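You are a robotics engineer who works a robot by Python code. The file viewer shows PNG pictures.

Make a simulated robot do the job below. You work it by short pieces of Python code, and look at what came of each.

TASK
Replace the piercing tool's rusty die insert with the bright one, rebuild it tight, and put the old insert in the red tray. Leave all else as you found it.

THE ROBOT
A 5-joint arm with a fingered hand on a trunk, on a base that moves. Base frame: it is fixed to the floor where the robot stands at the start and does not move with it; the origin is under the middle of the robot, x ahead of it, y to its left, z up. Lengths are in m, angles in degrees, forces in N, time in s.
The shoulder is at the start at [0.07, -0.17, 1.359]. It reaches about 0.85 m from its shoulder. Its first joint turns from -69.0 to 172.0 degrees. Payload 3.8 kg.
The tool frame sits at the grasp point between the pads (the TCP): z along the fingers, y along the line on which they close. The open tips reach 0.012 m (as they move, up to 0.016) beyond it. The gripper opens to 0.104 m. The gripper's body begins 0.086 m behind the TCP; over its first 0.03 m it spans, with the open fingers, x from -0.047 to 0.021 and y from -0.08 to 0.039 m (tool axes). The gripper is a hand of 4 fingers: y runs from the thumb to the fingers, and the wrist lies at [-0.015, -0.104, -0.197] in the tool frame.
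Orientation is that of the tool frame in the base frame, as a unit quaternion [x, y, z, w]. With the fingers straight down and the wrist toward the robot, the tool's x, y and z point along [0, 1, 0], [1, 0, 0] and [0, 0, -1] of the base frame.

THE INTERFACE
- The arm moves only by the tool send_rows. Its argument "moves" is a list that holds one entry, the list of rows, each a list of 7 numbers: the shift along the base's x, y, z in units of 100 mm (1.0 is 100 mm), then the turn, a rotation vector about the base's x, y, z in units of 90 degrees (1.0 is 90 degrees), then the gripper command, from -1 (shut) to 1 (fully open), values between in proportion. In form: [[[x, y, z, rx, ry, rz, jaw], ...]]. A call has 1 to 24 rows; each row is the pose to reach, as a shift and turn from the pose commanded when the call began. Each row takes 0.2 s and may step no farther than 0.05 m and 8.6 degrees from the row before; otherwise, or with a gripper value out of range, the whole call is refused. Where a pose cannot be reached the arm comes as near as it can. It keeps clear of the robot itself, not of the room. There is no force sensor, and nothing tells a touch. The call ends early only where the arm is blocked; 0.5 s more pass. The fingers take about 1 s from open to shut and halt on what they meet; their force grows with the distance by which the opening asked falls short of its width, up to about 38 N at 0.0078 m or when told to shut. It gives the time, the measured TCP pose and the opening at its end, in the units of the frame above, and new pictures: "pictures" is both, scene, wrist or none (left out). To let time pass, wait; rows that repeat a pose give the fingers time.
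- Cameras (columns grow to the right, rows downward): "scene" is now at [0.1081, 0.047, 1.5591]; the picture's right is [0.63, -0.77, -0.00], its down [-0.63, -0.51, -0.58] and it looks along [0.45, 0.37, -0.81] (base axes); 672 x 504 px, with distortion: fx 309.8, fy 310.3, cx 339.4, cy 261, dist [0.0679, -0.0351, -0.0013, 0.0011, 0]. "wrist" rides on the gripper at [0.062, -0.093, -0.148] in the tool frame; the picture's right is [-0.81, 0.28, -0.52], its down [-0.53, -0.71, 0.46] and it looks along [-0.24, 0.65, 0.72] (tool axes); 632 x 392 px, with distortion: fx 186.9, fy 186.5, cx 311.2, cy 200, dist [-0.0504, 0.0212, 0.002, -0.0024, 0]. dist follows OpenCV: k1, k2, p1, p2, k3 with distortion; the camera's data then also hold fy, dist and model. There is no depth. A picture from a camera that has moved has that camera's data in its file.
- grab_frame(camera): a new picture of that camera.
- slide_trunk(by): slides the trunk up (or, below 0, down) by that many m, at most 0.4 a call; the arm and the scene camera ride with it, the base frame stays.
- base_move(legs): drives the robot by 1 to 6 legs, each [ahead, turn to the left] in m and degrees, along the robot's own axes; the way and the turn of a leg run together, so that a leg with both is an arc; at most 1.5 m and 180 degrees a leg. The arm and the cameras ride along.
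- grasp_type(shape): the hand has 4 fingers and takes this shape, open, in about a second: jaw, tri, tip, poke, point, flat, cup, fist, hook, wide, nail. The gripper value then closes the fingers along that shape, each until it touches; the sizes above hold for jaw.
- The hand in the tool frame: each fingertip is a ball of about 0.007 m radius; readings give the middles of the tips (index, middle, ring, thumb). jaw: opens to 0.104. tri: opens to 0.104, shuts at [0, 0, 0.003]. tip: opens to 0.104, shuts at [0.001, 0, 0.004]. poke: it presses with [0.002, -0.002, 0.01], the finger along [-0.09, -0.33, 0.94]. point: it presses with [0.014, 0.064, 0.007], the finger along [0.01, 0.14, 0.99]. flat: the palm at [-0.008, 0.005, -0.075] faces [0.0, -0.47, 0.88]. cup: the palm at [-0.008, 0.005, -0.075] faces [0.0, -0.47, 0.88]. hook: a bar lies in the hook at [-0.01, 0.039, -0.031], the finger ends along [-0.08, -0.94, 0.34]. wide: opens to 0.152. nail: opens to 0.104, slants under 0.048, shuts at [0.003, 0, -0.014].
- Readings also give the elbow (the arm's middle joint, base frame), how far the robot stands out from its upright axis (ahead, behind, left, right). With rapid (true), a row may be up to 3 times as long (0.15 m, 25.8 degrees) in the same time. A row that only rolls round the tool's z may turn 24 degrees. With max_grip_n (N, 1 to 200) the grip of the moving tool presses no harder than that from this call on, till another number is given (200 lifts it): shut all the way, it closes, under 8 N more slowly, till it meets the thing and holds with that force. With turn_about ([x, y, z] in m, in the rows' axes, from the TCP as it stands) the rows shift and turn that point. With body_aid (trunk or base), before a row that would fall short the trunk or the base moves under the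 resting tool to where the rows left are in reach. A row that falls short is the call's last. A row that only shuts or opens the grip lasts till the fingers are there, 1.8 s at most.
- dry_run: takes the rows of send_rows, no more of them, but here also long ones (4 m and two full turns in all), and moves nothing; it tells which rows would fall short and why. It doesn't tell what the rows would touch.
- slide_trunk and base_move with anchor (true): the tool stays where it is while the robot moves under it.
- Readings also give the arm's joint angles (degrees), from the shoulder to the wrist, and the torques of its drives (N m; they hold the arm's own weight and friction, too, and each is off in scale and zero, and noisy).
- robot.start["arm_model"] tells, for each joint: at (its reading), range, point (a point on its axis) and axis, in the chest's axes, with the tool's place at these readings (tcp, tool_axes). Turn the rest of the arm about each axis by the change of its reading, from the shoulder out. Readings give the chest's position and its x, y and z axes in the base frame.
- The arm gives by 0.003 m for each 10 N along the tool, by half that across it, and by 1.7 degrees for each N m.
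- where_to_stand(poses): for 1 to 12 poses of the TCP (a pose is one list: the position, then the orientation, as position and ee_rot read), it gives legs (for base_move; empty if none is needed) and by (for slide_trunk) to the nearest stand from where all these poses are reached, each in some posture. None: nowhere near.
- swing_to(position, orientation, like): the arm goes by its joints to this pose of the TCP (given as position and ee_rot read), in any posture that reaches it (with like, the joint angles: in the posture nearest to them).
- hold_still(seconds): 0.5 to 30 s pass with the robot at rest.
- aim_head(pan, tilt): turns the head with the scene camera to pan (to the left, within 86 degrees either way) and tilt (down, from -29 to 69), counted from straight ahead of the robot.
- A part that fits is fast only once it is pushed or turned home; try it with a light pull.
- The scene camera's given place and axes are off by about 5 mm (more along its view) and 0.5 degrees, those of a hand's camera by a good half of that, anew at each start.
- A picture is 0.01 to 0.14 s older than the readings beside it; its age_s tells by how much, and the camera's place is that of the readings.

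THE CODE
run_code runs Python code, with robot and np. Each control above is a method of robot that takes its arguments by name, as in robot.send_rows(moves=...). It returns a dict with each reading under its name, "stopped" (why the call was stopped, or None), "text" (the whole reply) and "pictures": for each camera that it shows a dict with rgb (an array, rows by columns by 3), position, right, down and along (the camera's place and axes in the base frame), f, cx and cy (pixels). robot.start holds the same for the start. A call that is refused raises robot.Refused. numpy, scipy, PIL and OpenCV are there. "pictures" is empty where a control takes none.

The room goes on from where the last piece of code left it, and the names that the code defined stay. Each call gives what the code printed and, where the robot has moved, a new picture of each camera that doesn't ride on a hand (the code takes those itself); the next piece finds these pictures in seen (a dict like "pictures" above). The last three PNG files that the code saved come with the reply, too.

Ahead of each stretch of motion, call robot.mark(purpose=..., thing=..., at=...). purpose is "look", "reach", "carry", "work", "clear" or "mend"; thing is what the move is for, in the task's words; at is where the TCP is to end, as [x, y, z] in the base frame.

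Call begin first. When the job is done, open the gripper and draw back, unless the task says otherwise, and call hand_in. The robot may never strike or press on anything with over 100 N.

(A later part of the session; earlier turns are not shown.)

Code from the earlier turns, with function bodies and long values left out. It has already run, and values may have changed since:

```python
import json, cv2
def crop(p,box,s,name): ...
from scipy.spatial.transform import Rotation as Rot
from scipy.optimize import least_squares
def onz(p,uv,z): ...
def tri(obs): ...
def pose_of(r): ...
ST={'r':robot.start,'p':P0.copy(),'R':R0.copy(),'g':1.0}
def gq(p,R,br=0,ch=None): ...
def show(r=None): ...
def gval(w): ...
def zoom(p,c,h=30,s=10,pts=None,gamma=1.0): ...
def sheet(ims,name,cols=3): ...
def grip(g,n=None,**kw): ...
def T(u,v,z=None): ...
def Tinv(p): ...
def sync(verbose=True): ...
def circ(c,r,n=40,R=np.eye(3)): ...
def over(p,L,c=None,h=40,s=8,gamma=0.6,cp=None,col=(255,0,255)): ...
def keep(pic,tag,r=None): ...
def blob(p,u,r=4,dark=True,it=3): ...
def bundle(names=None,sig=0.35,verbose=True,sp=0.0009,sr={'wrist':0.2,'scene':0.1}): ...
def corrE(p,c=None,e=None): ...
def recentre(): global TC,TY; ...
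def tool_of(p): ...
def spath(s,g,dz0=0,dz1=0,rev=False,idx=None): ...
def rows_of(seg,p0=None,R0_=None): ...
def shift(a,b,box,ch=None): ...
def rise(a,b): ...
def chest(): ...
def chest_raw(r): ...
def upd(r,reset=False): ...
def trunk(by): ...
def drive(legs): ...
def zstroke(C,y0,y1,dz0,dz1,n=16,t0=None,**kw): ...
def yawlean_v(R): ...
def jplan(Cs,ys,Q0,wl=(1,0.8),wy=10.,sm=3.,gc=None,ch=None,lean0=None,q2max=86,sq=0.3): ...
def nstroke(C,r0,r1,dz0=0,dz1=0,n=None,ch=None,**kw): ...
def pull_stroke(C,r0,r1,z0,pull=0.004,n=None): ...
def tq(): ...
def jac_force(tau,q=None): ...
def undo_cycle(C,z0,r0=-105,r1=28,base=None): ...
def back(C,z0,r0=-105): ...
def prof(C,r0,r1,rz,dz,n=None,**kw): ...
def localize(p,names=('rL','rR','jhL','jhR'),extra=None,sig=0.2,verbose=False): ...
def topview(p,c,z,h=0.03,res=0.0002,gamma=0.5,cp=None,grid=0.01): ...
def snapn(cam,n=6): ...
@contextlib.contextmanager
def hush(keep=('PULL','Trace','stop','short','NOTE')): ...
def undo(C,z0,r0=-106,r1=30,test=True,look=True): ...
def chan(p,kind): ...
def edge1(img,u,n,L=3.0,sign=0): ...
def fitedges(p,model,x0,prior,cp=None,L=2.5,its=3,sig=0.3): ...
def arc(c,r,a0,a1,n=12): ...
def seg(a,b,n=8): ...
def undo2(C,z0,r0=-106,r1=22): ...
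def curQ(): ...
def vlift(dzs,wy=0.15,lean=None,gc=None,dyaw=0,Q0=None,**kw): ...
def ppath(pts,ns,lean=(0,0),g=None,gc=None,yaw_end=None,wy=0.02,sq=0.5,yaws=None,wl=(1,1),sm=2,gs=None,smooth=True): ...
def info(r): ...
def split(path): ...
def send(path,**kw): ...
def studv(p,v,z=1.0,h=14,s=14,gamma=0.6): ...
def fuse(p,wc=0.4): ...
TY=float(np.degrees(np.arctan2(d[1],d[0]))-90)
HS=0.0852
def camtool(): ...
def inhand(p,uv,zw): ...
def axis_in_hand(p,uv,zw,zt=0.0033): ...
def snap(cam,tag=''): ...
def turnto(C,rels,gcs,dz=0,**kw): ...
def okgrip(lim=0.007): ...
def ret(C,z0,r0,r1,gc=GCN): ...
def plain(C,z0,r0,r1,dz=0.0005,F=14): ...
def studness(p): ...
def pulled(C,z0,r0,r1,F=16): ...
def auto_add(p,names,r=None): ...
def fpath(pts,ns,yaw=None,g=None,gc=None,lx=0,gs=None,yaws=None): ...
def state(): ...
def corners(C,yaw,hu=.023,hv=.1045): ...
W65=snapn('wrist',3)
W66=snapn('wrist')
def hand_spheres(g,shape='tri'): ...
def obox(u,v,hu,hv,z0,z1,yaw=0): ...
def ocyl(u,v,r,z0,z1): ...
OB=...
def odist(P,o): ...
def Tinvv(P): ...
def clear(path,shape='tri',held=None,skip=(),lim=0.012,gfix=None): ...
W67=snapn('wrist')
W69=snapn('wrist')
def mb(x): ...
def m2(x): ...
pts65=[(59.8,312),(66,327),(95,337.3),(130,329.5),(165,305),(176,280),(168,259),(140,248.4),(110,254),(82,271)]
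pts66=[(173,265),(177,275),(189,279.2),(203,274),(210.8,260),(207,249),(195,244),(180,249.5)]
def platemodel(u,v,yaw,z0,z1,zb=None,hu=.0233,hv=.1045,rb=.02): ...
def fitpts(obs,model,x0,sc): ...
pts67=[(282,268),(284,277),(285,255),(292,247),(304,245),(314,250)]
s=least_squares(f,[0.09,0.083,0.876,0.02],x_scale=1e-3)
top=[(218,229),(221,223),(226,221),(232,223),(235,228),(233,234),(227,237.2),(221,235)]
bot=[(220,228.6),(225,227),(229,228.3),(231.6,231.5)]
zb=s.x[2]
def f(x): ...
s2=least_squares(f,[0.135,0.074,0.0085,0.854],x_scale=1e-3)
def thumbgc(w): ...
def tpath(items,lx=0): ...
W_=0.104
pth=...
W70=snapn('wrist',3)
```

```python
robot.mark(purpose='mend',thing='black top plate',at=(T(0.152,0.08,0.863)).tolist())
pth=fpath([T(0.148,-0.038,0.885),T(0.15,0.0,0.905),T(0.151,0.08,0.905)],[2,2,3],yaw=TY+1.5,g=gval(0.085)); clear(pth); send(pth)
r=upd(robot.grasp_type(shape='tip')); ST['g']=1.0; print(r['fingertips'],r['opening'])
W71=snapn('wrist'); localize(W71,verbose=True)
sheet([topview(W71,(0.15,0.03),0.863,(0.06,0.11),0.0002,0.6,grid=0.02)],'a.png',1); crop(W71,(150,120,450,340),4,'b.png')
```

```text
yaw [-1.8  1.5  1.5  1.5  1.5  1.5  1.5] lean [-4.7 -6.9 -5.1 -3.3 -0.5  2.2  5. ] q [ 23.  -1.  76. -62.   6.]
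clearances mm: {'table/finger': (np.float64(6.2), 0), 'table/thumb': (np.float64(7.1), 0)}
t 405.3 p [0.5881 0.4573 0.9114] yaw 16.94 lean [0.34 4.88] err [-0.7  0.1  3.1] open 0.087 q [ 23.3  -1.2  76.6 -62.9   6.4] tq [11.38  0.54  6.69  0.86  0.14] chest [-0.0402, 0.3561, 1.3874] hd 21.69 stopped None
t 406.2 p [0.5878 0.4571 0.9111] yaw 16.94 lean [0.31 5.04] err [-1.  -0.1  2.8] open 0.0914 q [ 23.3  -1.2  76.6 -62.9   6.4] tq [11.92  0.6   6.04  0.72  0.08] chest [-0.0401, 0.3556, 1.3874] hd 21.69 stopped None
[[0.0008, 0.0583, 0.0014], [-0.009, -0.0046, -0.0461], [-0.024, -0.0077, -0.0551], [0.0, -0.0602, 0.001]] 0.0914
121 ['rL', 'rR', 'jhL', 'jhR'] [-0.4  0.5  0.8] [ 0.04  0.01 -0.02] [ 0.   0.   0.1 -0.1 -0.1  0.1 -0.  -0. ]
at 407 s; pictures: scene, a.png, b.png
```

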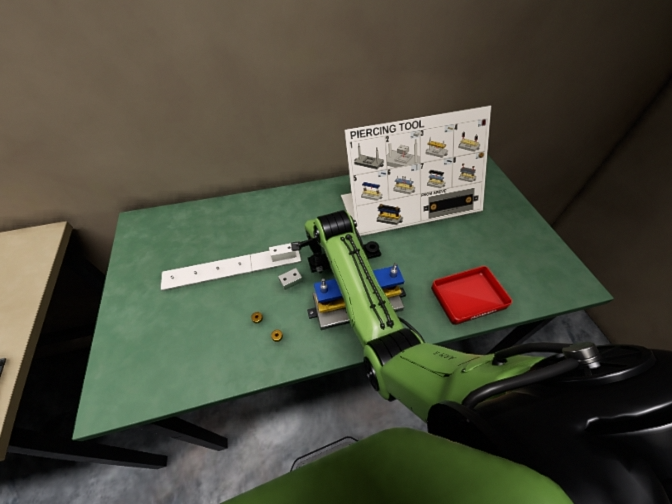

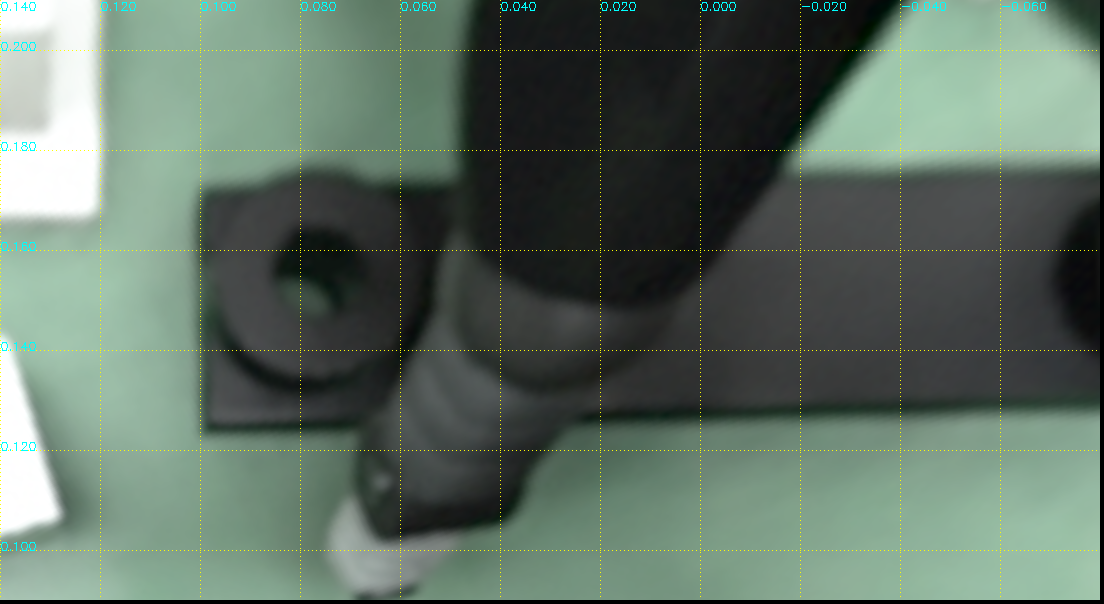

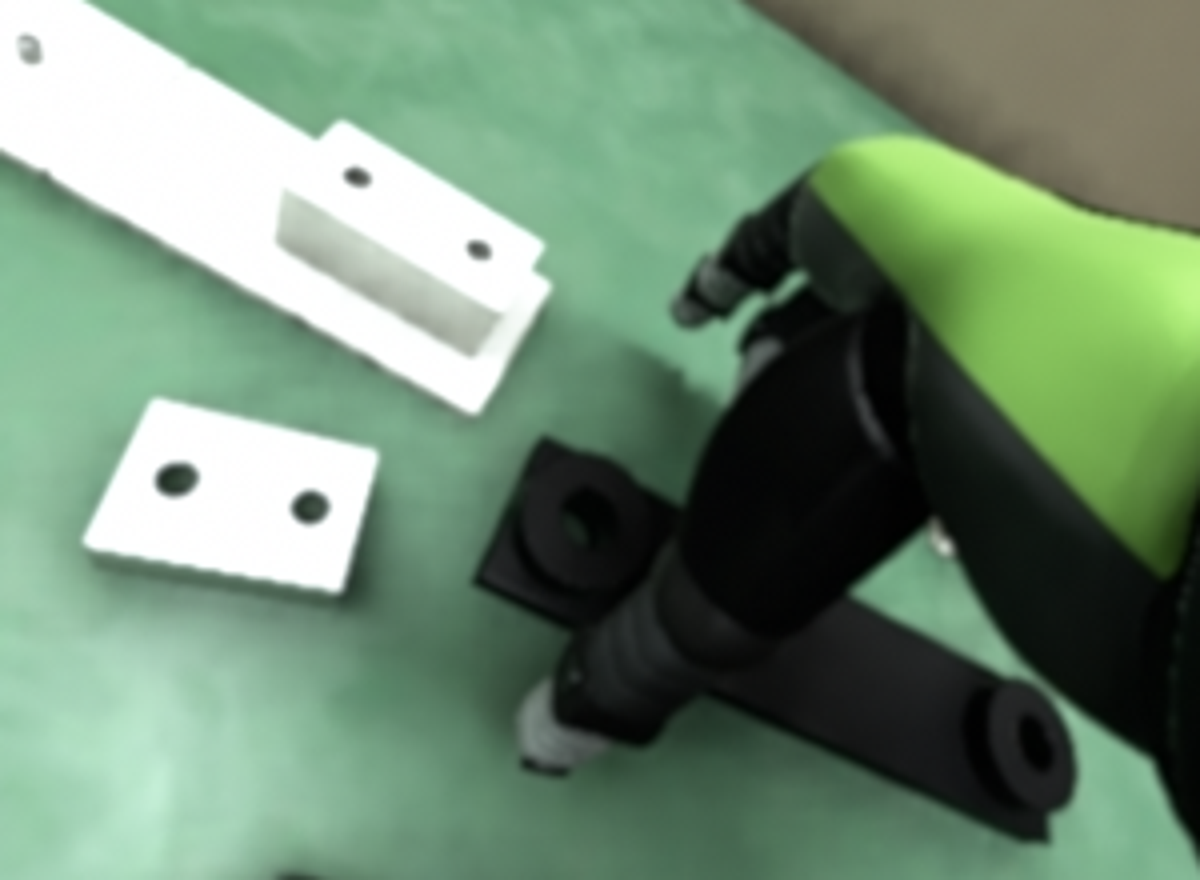

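```python
sync()
GCT=np.array([0.0003,0,0.0035]); YP=TY+1.4
pth=fpath([T(0.1497,0.078,0.885),T(0.1497,0.078,0.870),T(0.1497,0.078,0.8625)],[3,2,1],yaw=YP,gc=GCT,gs=[gval(0.066)]*6); clear(pth,'tip'); send(pth); t0=tq(); state()
W72=snapn('wrist'); localize(W72,verbose=True)
L=platemodel(0.1517,-0.0055,1.4,0.8535,0.863,0.8735)
tp=[circ(t,0.001,6) for t in np.array(W72['tips'])@W72['tool'][1].T+W72['tool'][0]]
sheet([over(W72,L+tp,(305,240),(55,55),9,0.5,cp=corrE(W72))],'a.png')
```

```text
sync shift [0.9 0.1 0.2] spread [1.  0.5 1. ] meas-cmd [-1.8 -0.2  2.6] rot [-0.    0.33 -0.07]
yaw [1.5 1.4 1.4 1.4 1.4 1.4] lean [4.9 4.8 4.8 4.7 4.7 4.7] q [ 23.  -1.  68. -54.   6.]
clearances mm: {'table/finger': (np.float64(1.7), 5), 'table/thumb': (np.float64(2.5), 5)}
t 410.9 p [0.5848 0.4537 0.8661] yaw 16.94 lean [0.36 4.72] err [-2.4 -0.7  0.1] open 0.0671 q [ 22.9  -1.   68.4 -54.4   6.5] tq [11.46  0.55  6.25  0.84  0.06] chest [-0.042, 0.354, 1.3871] hd 21.69 stopped None
NOTE at [0.1462 0.0776 0.8628] yaw 1.4 tips [-0.4 39.8  4.4] [ -8.7  -3.7 -47.2] [ -0.3 -41.5   3.2] give [-2.5 -0.   0.1] tq [11.46  0.55  6.25  0.84  0.06]
122 ['rL', 'rR', 'jhL', 'jhR'] [0.9 1.  0.2] [ 0.   -0.05  0.13] [-0.1 -0.1 -0.1 -0.1  0.7 -0.1 -0.1  0.2]
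at 411 s; pictures: scene, a.png
```

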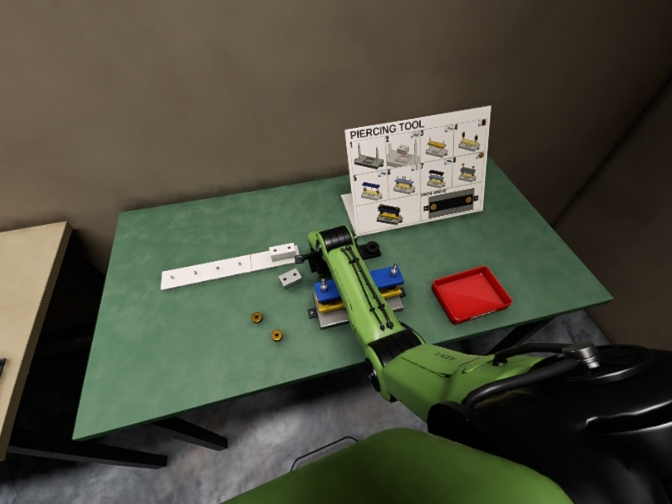

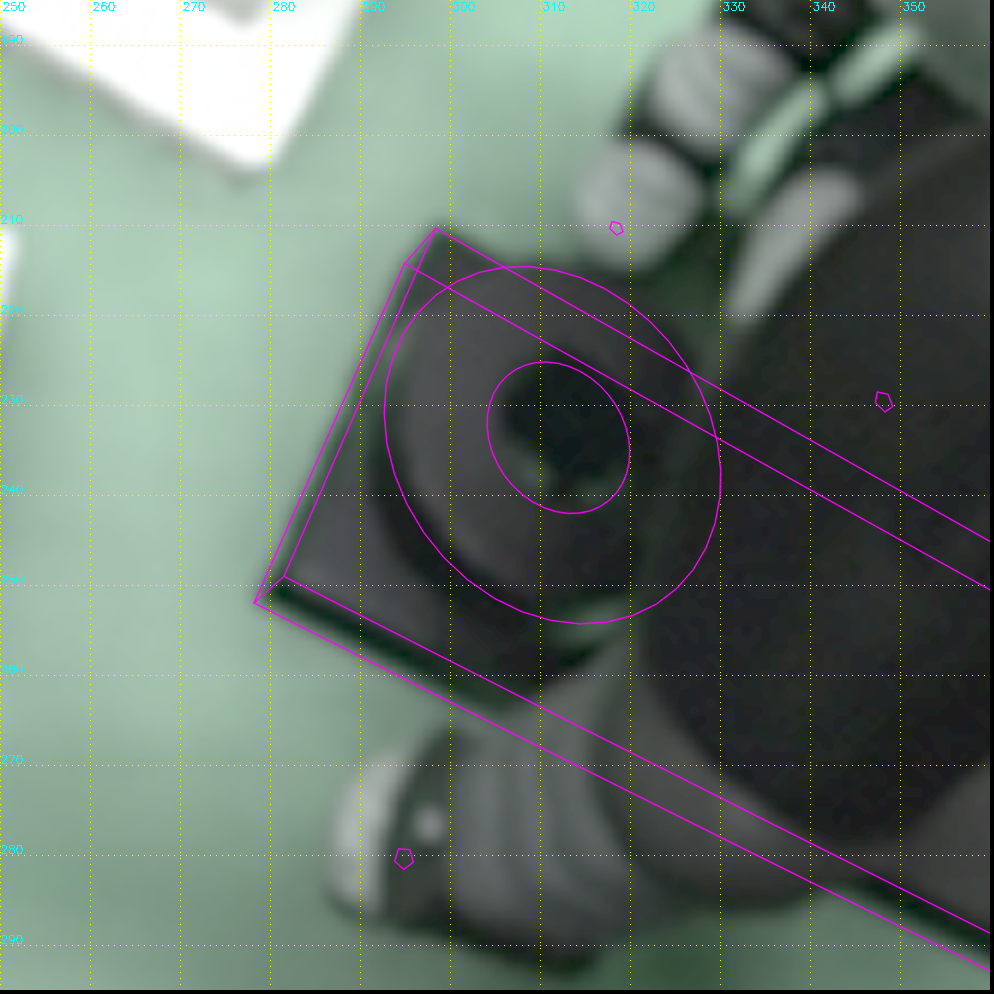

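```python
import inspect
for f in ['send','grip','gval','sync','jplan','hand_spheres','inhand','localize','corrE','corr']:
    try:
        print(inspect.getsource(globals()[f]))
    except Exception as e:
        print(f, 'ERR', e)
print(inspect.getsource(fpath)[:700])
print(OB)
show(); print(ST['r']['fingertips'], ST['g'], t0)
```

```text
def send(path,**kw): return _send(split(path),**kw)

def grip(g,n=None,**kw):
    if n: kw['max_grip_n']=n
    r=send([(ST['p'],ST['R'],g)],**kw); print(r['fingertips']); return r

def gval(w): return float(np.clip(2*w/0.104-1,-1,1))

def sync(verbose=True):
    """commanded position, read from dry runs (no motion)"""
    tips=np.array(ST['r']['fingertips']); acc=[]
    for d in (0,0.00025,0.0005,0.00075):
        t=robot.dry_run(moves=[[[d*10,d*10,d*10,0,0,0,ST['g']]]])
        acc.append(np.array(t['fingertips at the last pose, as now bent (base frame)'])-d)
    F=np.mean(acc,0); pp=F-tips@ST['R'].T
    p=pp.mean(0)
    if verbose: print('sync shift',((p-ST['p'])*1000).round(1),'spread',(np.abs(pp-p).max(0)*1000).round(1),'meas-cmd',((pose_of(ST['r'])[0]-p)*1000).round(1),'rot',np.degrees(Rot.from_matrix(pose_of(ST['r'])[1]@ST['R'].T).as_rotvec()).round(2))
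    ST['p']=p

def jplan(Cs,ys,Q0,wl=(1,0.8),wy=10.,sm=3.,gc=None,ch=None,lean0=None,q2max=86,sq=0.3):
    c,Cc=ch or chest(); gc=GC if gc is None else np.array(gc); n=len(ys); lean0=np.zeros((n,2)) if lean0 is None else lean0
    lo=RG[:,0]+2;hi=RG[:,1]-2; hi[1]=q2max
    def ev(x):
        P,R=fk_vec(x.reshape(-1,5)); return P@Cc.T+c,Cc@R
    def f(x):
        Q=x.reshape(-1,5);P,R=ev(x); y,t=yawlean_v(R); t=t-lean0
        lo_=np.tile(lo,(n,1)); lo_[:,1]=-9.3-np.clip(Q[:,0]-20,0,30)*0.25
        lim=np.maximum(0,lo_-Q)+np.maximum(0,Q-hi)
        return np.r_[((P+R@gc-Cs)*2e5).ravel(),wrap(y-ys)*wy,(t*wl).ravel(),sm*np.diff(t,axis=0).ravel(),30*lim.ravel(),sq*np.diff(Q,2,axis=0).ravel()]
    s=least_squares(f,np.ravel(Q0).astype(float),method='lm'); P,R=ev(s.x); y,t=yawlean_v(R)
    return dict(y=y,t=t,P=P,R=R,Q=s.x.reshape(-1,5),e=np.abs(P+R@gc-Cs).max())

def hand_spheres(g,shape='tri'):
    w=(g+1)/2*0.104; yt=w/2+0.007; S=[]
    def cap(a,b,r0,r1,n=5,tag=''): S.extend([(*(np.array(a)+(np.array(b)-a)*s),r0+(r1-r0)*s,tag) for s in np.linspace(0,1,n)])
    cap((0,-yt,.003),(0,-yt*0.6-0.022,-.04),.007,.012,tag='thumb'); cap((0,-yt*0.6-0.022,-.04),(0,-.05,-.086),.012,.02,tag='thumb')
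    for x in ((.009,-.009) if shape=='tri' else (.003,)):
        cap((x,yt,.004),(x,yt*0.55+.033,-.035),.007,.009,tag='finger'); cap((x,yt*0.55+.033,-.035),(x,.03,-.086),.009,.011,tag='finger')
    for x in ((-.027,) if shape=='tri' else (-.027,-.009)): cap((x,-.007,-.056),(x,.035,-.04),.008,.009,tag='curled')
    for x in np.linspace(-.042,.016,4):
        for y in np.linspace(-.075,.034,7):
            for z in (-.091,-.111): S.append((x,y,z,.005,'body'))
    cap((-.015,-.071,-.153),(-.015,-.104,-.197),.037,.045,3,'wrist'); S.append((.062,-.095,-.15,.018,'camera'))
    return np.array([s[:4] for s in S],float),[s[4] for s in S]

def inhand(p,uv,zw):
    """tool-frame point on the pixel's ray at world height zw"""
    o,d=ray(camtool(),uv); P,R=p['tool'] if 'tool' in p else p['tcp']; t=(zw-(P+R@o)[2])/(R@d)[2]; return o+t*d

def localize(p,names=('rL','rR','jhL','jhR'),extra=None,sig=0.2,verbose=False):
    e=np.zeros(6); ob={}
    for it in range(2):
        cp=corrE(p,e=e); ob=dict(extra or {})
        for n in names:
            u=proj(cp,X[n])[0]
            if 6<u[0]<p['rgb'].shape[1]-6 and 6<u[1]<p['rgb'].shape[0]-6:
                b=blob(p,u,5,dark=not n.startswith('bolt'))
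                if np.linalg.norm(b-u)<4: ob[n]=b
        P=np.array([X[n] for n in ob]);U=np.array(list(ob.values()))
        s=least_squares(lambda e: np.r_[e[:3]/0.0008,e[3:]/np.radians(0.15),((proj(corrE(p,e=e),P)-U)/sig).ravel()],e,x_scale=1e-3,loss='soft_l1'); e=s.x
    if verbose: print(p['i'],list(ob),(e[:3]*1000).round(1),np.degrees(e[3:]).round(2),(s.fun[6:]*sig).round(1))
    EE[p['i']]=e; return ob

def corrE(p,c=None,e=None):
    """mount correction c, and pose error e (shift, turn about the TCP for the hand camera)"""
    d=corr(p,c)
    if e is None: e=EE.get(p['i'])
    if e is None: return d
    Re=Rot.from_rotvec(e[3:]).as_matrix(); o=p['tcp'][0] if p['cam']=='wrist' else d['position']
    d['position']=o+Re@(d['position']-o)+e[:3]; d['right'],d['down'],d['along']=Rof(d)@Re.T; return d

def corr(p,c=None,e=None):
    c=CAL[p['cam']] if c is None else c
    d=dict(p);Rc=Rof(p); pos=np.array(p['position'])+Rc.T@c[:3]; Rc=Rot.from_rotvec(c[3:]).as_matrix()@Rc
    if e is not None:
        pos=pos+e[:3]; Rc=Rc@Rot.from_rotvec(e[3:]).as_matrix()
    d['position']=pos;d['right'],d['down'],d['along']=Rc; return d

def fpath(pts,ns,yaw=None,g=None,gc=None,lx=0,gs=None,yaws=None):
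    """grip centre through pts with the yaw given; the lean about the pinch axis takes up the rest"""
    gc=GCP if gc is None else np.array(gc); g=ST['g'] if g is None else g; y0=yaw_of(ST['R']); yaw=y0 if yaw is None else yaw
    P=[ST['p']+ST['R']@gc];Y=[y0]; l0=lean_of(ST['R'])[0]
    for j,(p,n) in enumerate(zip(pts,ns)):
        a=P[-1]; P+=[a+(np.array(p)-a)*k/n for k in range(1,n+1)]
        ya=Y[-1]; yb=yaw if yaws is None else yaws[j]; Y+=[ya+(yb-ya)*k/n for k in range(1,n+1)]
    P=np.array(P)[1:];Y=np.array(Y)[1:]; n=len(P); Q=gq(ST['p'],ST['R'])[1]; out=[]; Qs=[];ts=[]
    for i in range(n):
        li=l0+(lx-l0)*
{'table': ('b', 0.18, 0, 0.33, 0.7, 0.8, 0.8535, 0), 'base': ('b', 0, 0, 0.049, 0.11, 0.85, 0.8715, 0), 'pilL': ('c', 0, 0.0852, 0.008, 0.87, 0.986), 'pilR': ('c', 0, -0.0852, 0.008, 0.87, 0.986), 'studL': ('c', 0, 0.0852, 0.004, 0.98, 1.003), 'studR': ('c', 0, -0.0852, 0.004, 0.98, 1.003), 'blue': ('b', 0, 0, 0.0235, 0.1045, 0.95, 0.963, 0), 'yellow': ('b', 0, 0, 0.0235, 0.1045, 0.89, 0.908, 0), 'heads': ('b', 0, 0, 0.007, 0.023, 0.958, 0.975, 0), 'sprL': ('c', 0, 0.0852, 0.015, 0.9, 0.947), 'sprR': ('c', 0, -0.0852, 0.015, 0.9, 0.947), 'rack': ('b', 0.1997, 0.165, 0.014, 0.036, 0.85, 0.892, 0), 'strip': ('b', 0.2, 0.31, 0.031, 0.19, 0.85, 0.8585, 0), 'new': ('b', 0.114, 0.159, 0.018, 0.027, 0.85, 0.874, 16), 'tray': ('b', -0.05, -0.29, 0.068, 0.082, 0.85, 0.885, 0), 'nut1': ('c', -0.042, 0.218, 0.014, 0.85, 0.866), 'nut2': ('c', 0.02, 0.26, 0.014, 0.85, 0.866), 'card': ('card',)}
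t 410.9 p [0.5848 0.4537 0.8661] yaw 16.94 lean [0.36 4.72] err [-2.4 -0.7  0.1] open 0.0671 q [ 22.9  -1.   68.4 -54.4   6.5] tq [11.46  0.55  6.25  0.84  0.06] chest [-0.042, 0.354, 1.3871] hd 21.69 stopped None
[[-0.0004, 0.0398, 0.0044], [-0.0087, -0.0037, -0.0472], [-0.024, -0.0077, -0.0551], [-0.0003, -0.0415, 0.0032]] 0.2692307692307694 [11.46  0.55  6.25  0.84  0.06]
at 411 s; pictures: none, as the robot has not moved
```

```python
W=snapn('wrist',3); S=snapn('scene',3)
from PIL import Image
Image.fromarray(cv2.resize(W['rgb'],None,fx=2,fy=2,interpolation=cv2.INTER_CUBIC)).save('w.png')
Image.fromarray(cv2.resize(S['rgb'],None,fx=2,fy=2,interpolation=cv2.INTER_CUBIC)).save('s.png')
```

```text
at 411 s; pictures: w.png, s.png
```

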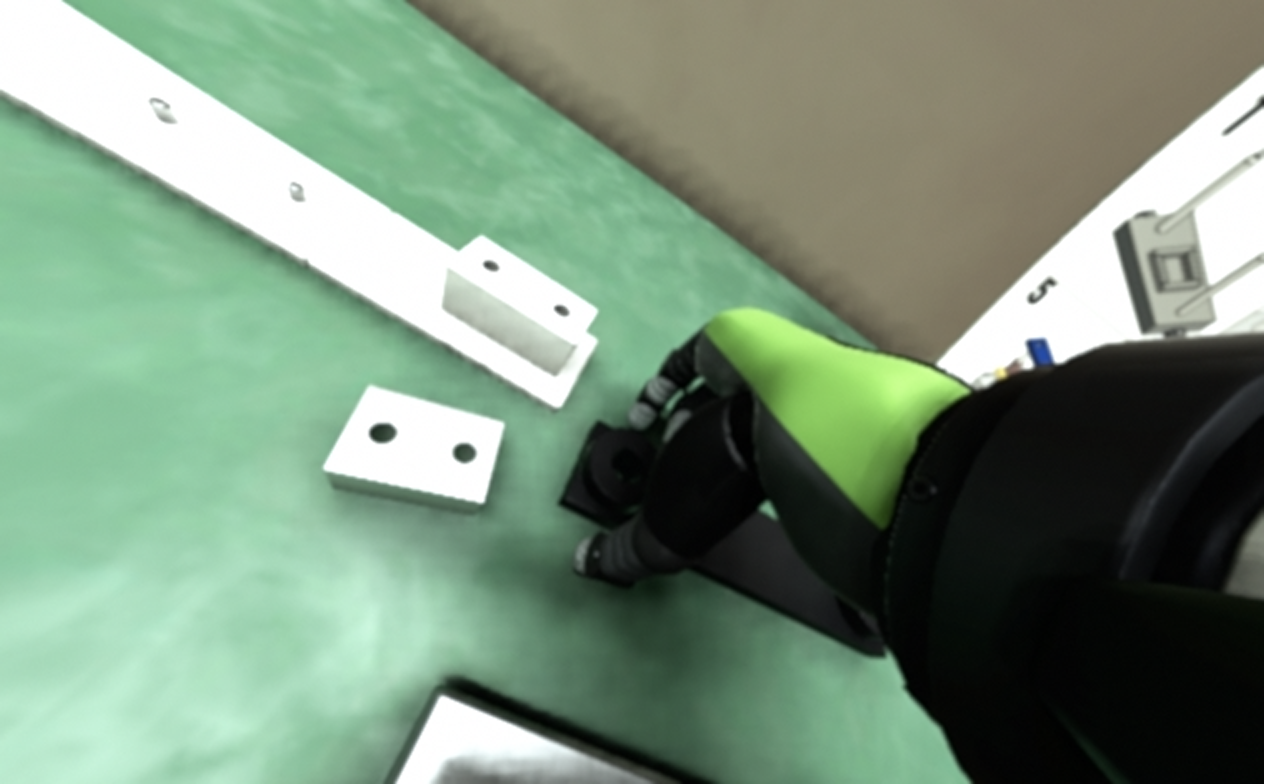

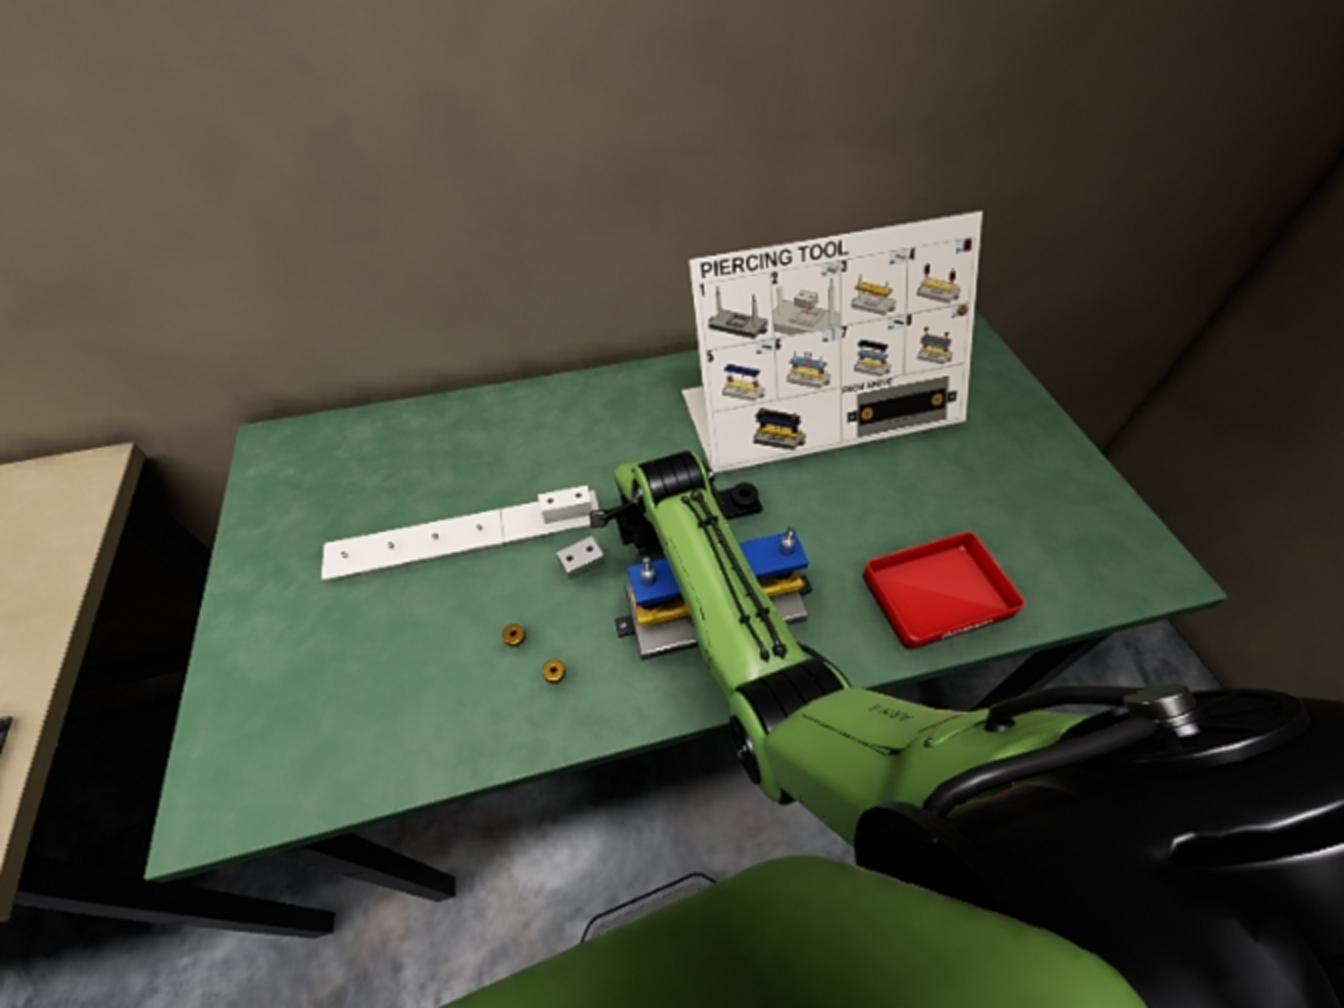

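```python
robot.mark(purpose="mend",thing="black top plate (pinch its end to turn it over)",at=T(0.1515,0.078,0.8635).tolist())
pth=fpath([T(0.1515,0.078,0.8602)],[1],yaw=YP,gc=GCT)
send(pth); print(tq()-t0, jac_force(tq()-t0))
r=grip(-1,25); print(tq()-t0, jac_force(tq()-t0))
W=snapn('wrist',3)
Image.fromarray(zoom(W,(312,240),(70,55),8,None,0.5)).save('w.png')
```

```text
yaw [1.4] lean [4.7] q [ 23.  -1.  67. -53.   6.]
t 411.5 p [0.5888 0.4552 0.8634] yaw 16.94 lean [0.36 4.72] err [-0.1  0.3 -0.3] open 0.0671 q [ 23.4  -1.   66.9 -53.4   6.5] tq [12.13  1.19  5.96  0.71  0.11] chest [-0.0419, 0.3541, 1.3871] hd 21.69 stopped None
[ 0.67  0.64 -0.29 -0.13  0.05] [ 0.0586 -0.6106  0.2089]
t 413.0 p [0.5889 0.4549 0.8632] yaw 16.94 lean [0.36 4.72] err [-0.   0.  -0.5] open 0.0418 q [ 23.4  -0.9  66.9 -53.4   6.5] tq [12.2  -0.31  6.75  0.69  0.13] chest [-0.0418, 0.354, 1.3871] hd 21.69 stopped None
[[0.0007, 0.0272, 0.0039], [-0.0091, -0.0041, -0.0499], [-0.0246, -0.0073, -0.0576], [0.0007, -0.0294, 0.0025]]
[ 0.74 -0.86  0.5  -0.15  0.07] [-2.345   0.3735  2.8167]
at 413 s; pictures: scene, w.png
```

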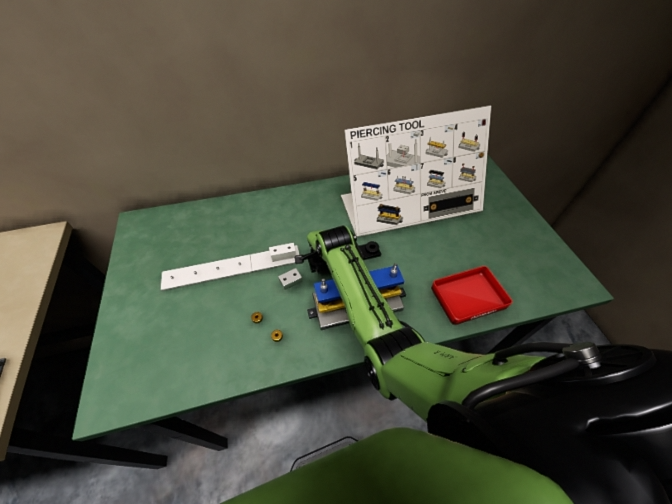

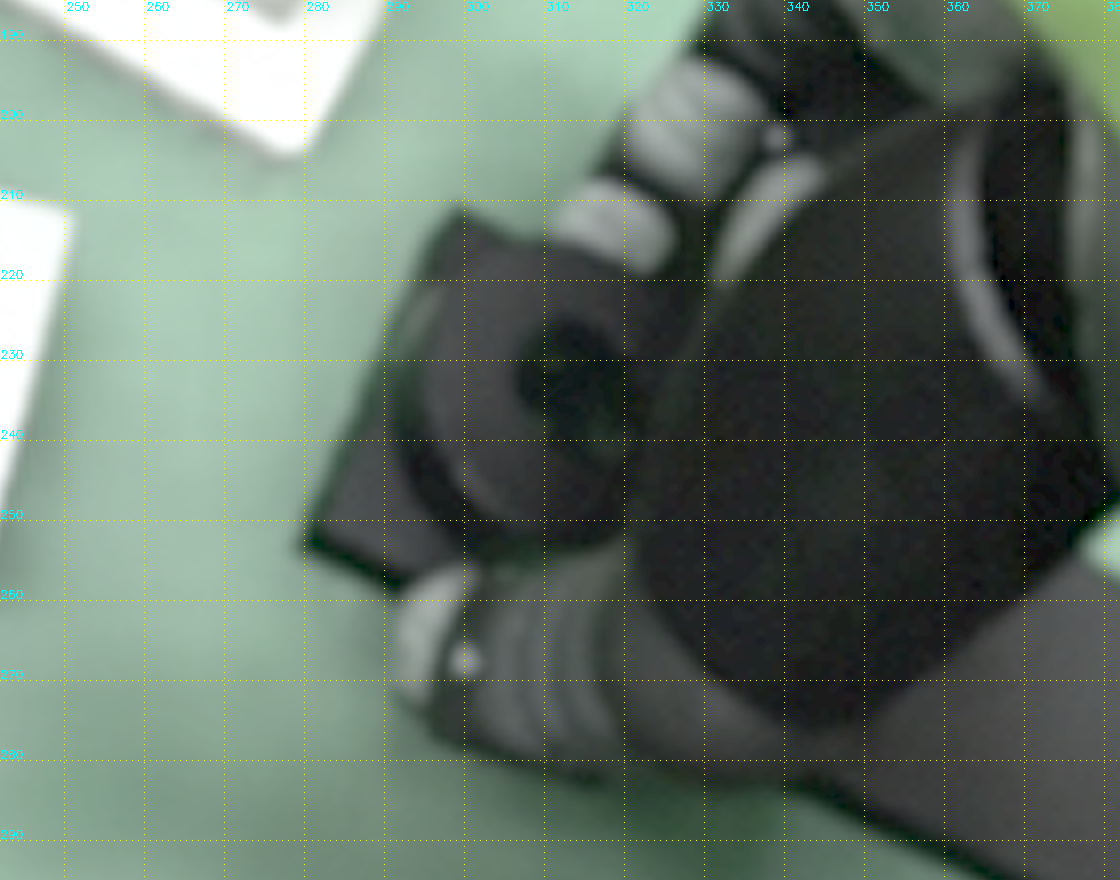

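```python
Lp,hp=0.188,0.0062
def pin1(phi,vf):
    a=np.radians(phi); return vf+Lp*np.cos(a)-hp*np.sin(a), 0.8535+Lp*np.sin(a)+hp*np.cos(a)
def ulane(v): return 0.1515-np.tan(np.radians(1.4))*(v-0.078)
robot.mark(purpose="mend",thing="black top plate (turn it over on its end)",at=T(0.150,0.148,1.035).tolist())
pth=fpath([T(0.1515,0.079,0.8685),T(0.1514,0.082,0.890)],[1,2],yaw=YP,gc=GCT)
send(pth); print(ST['r']['fingertips'],tq()-t0, jac_force(tq()-t0))
W=snapn('wrist',3)
Image.fromarray(cv2.resize((255*(W['rgb']/255.)**0.6).astype('u1'),None,fx=2,fy=2,interpolation=cv2.INTER_CUBIC)).save('w.png')
```

```text
yaw [1.4 1.4 1.4] lean [4.8 5.  5.1] q [ 23.  -1.  73. -59.   7.]
t 414.9 p [0.5877 0.4596 0.8957] yaw 17.19 lean [0.24 4.95] err [-0.   0.9  2.2] open 0.0403 q [ 23.2  -1.4  73.6 -59.8   6.3] tq [14.62  1.38  9.14  1.28  0.21] chest [-0.0395, 0.3543, 1.3873] hd 21.69 stopped None
[[0.0096, 0.0251, 0.0056], [-0.0089, -0.0032, -0.0576], [-0.0253, -0.0053, -0.0651], [0.0083, -0.031, 0.003]] [3.16 0.83 2.89 0.44 0.15] [-1.5376 -1.756   8.1082]
at 415 s; pictures: scene, w.png
```

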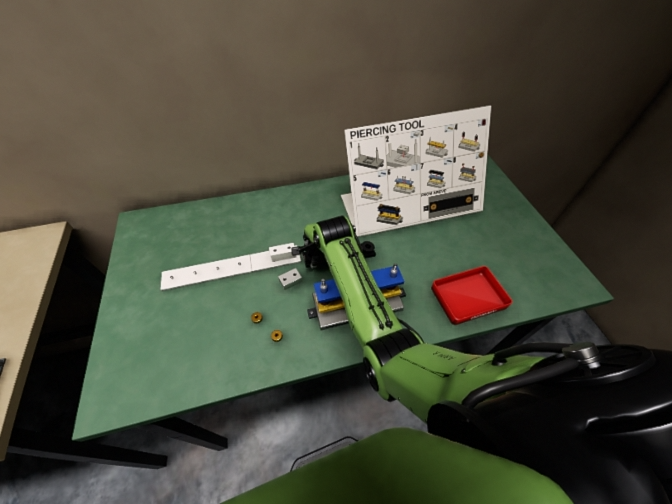

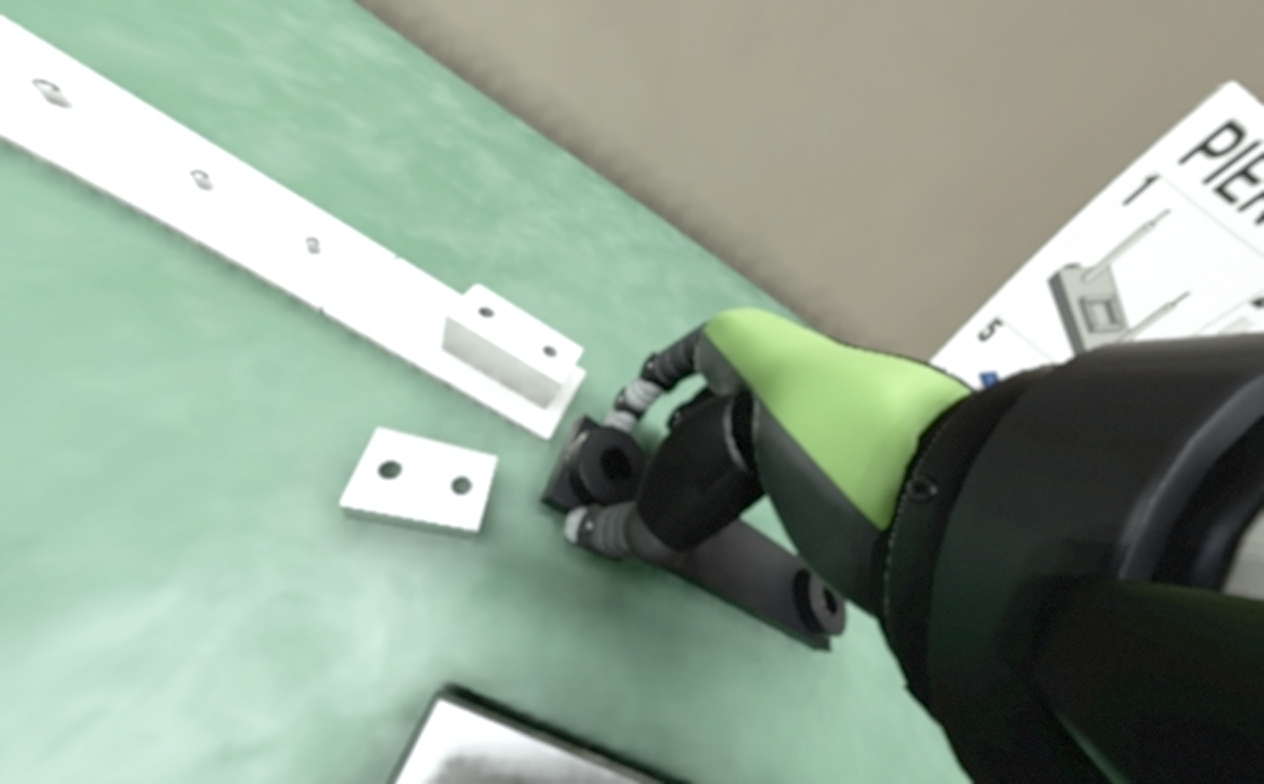

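```python
localize(W,verbose=True)
def plate3(cen,Rm,hu=.0233,hv=.1045,th=.0098,hb=.010,rb=.02):
    """cen: middle of the flat face; Rm columns: across, along, boss normal"""
    L=[]
    for z in (0,th): L.append(np.array([[hu,hv,z],[-hu,hv,z],[-hu,-hv,z],[hu,-hv,z],[hu,hv,z]]))
    for a in (1,-1):
        for b in (1,-1): L.append(np.array([[a*hu,b*hv,0],[a*hu,b*hv,th]]))
    t=np.linspace(0,2*np.pi,33)
    for s in (1,-1):
        for r_ in (rb,.0085): L.append(np.c_[r_*np.cos(t),s*HS+r_*np.sin(t),0*t+th+hb])
    return [cen+l@Rm.T for l in L]
def ladder(uf,vf,phi,yaw,roll=0):
    Rm=Rot.from_euler('z',TY+yaw,degrees=True).as_matrix()@Rot.from_euler('x',phi,degrees=True).as_matrix()@Rot.from_euler('y',roll,degrees=True).as_matrix()
    foot=T(uf,vf,0.8535); 
    if phi>90: foot=foot-np.array([0,0,Rm[2,2]*0.0198])
    return plate3(foot+Rm[:,1]*.1045,Rm)
P,R=pose_of(ST['r']); f=np.array(ST['r']['fingertips']); print([Tinv(P+R@f[i]).round(4) for i in (0,3)])
im=over(W,ladder(0.154,-0.094,9.8,1.4),c=(345,262),h=(90,72),s=7,gamma=0.5,cp=corrE(W))
Image.fromarray(im).save('w.png')
Image.fromarray(zoom(W,(305,240),(45,45),11,None,0.45)).save('w2.png')
```

```text
126 ['rL', 'rR', 'jhL', 'jhR'] [-0.   0.5  0.4] [ 0.02 -0.01 -0.  ] [-0.1 -0.   0.1  0.   0.   0.  -0.1 -0. ]
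[array([0.1764, 0.0931, 0.8908]), array([0.1204, 0.0899, 0.8936])]
at 415 s; pictures: w.png, w2.png
```

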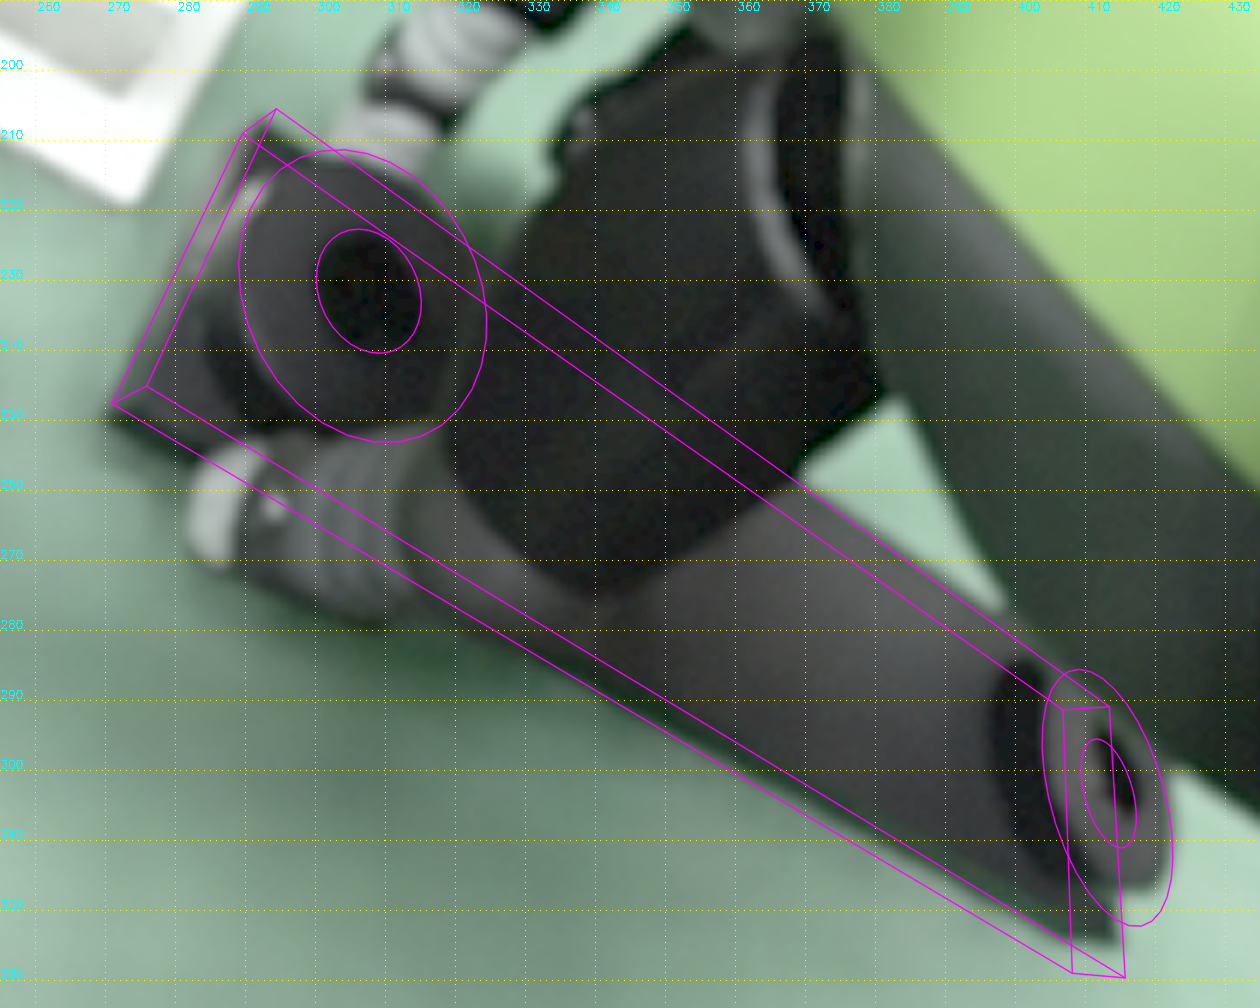

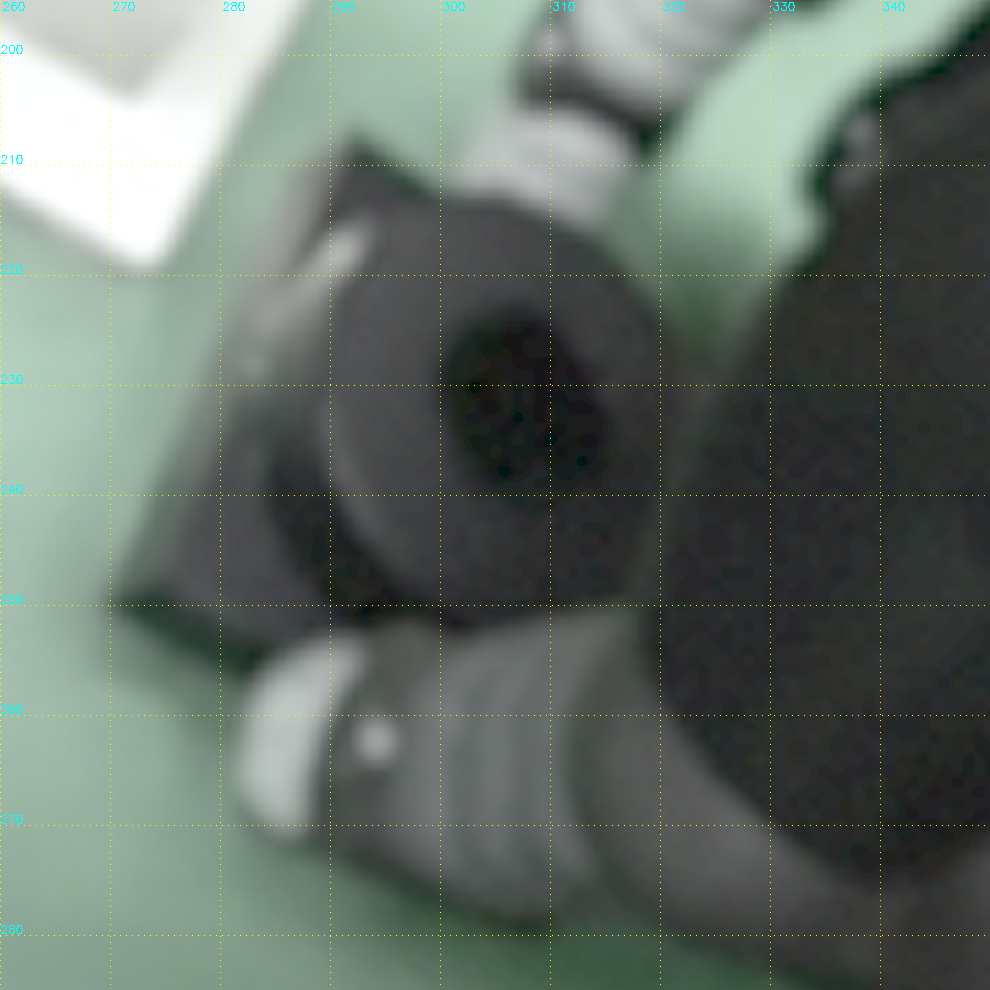

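```python
pth=fpath([T(0.1512,0.090,0.915),T(0.151,0.100,0.953)],[2,2],yaw=YP,gc=GCT)
send(pth,max_grip_n=18); print(ST['r']['fingertips'],tq()-t0, jac_force(tq()-t0))
def tipsT():
    P,R=pose_of(ST['r']); f=np.array(ST['r']['fingertips']); a=np.array([Tinv(P+R@f[i]) for i in (0,3)]); print('tips',a.round(4),'mid',a.mean(0).round(4),'gap %.1f'%(1000*np.linalg.norm(a[0]-a[1]))); return a.mean(0)
m=tipsT()
W=snapn('wrist',3); localize(W,verbose=True)
phi=np.degrees(np.arcsin((m[2]-0.8535)/0.1881))-1.9; vf=m[1]-(pin1(phi,0)[0]); print(phi,vf)
Image.fromarray(over(W,ladder(0.153,vf,phi,1.4),c=(325,262),h=(90,72),s=7,gamma=0.5,cp=corrE(W))).save('w.png')
```

```text
yaw [1.4 1.4 1.4 1.4] lean [5.6 6.  6.6 7.2] q [ 24.  -3.  84. -71.   8.]
t 416.9 p [0.5817 0.4761 0.9553] yaw 17.06 lean [0.32 7.18] err [-0.9  0.3 -1.1] open 0.0006 q [ 24.4  -3.   83.6 -70.8   7.3] tq [12.23 -0.08  6.18  0.73  0.11] chest [-0.0407, 0.3554, 1.387] hd 21.69 stopped None
[[0.0017, 0.0053, 0.0039], [-0.0086, -0.0039, -0.0483], [-0.0247, -0.0068, -0.0562], [-0.0006, -0.0081, 0.0032]] [ 0.77 -0.63 -0.07 -0.11  0.05] [-0.9135  0.7552  0.805 ]
tips [[0.1555 0.1021 0.9516]
 [0.1421 0.0994 0.9521]] mid [0.1488 0.1008 0.9519] gap 13.6
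127 ['rL', 'rR', 'jhL', 'jhR'] [-0.6  0.2 -0.3] [ 0.01  0.04 -0.1 ] [ 0.1  0.1  0.  -0.  -0.1 -0.1 -0.1 -0. ]
29.625901400545818 -0.05960116992150402
at 417 s; pictures: scene, w.png
```

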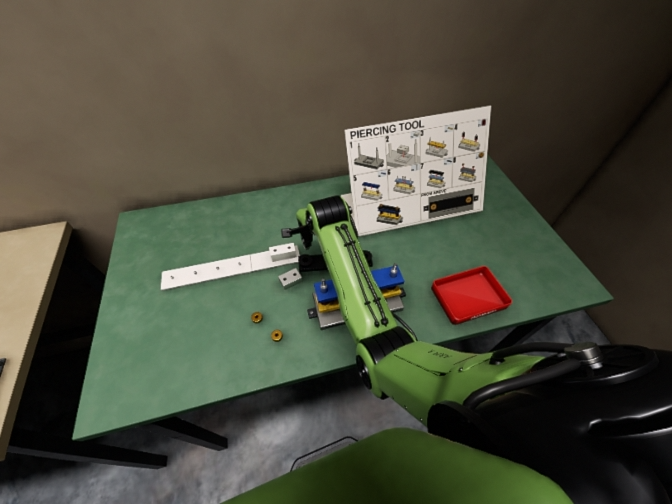

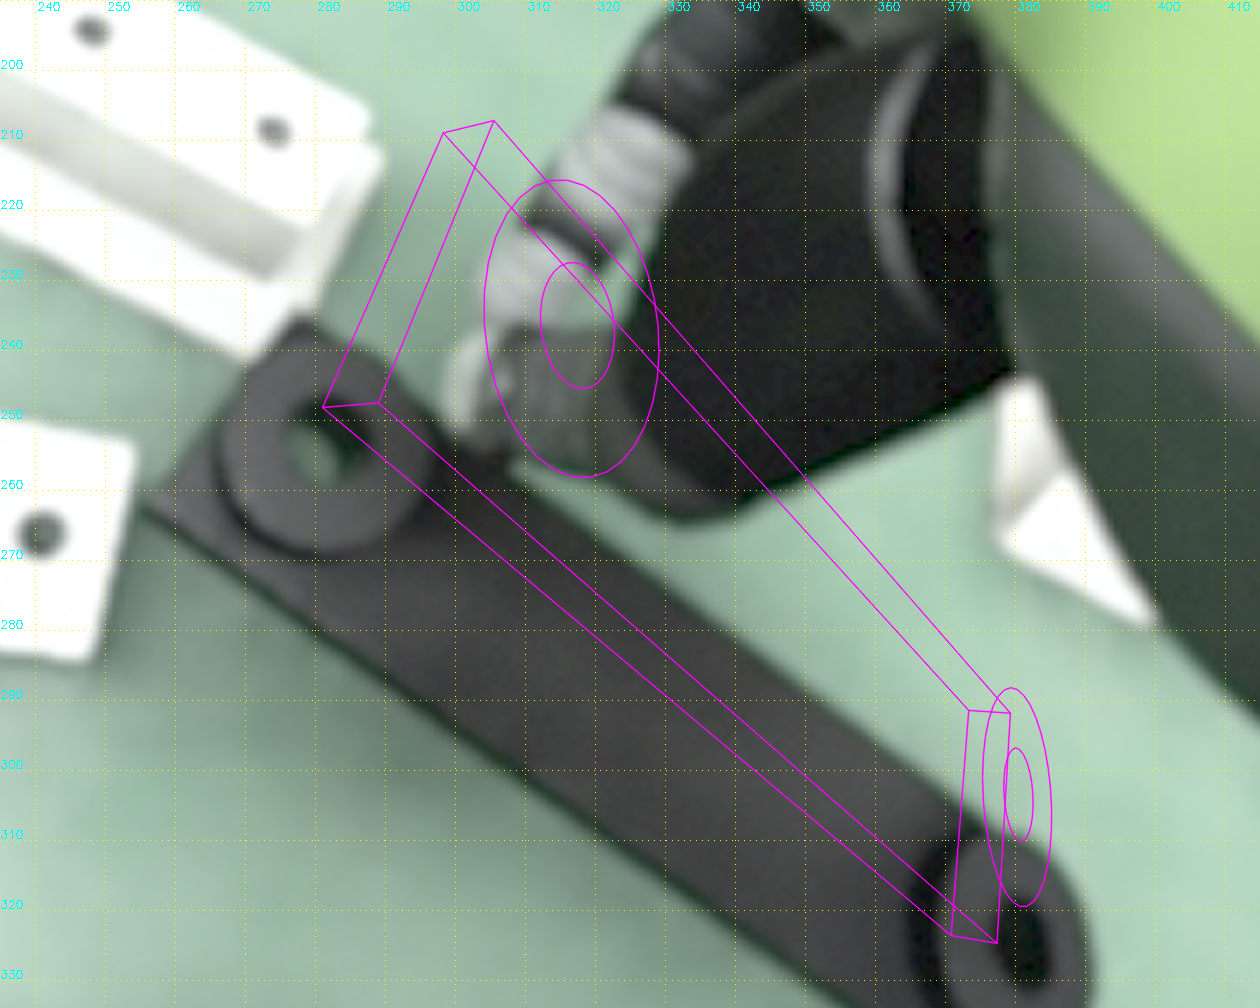

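```python
S=snapn('scene',4)
Image.fromarray(cv2.resize((255*(W['rgb']/255.)**0.6).astype('u1'),None,fx=2,fy=2,interpolation=cv2.INTER_CUBIC)).save('w.png')
im=topview(W,(0.15,0.04),0.8633,(0.08,0.17),0.0003)
print(type(im), getattr(im,'shape',None))
Image.fromarray(im).save('t.png')
Image.fromarray(zoom(S,(325,270),(70,45),8,None,0.6)).save('s.png')
```

```text
<class 'numpy.ndarray'> (534, 1134, 3)
at 417 s; pictures: w.png, t.png, s.png
```

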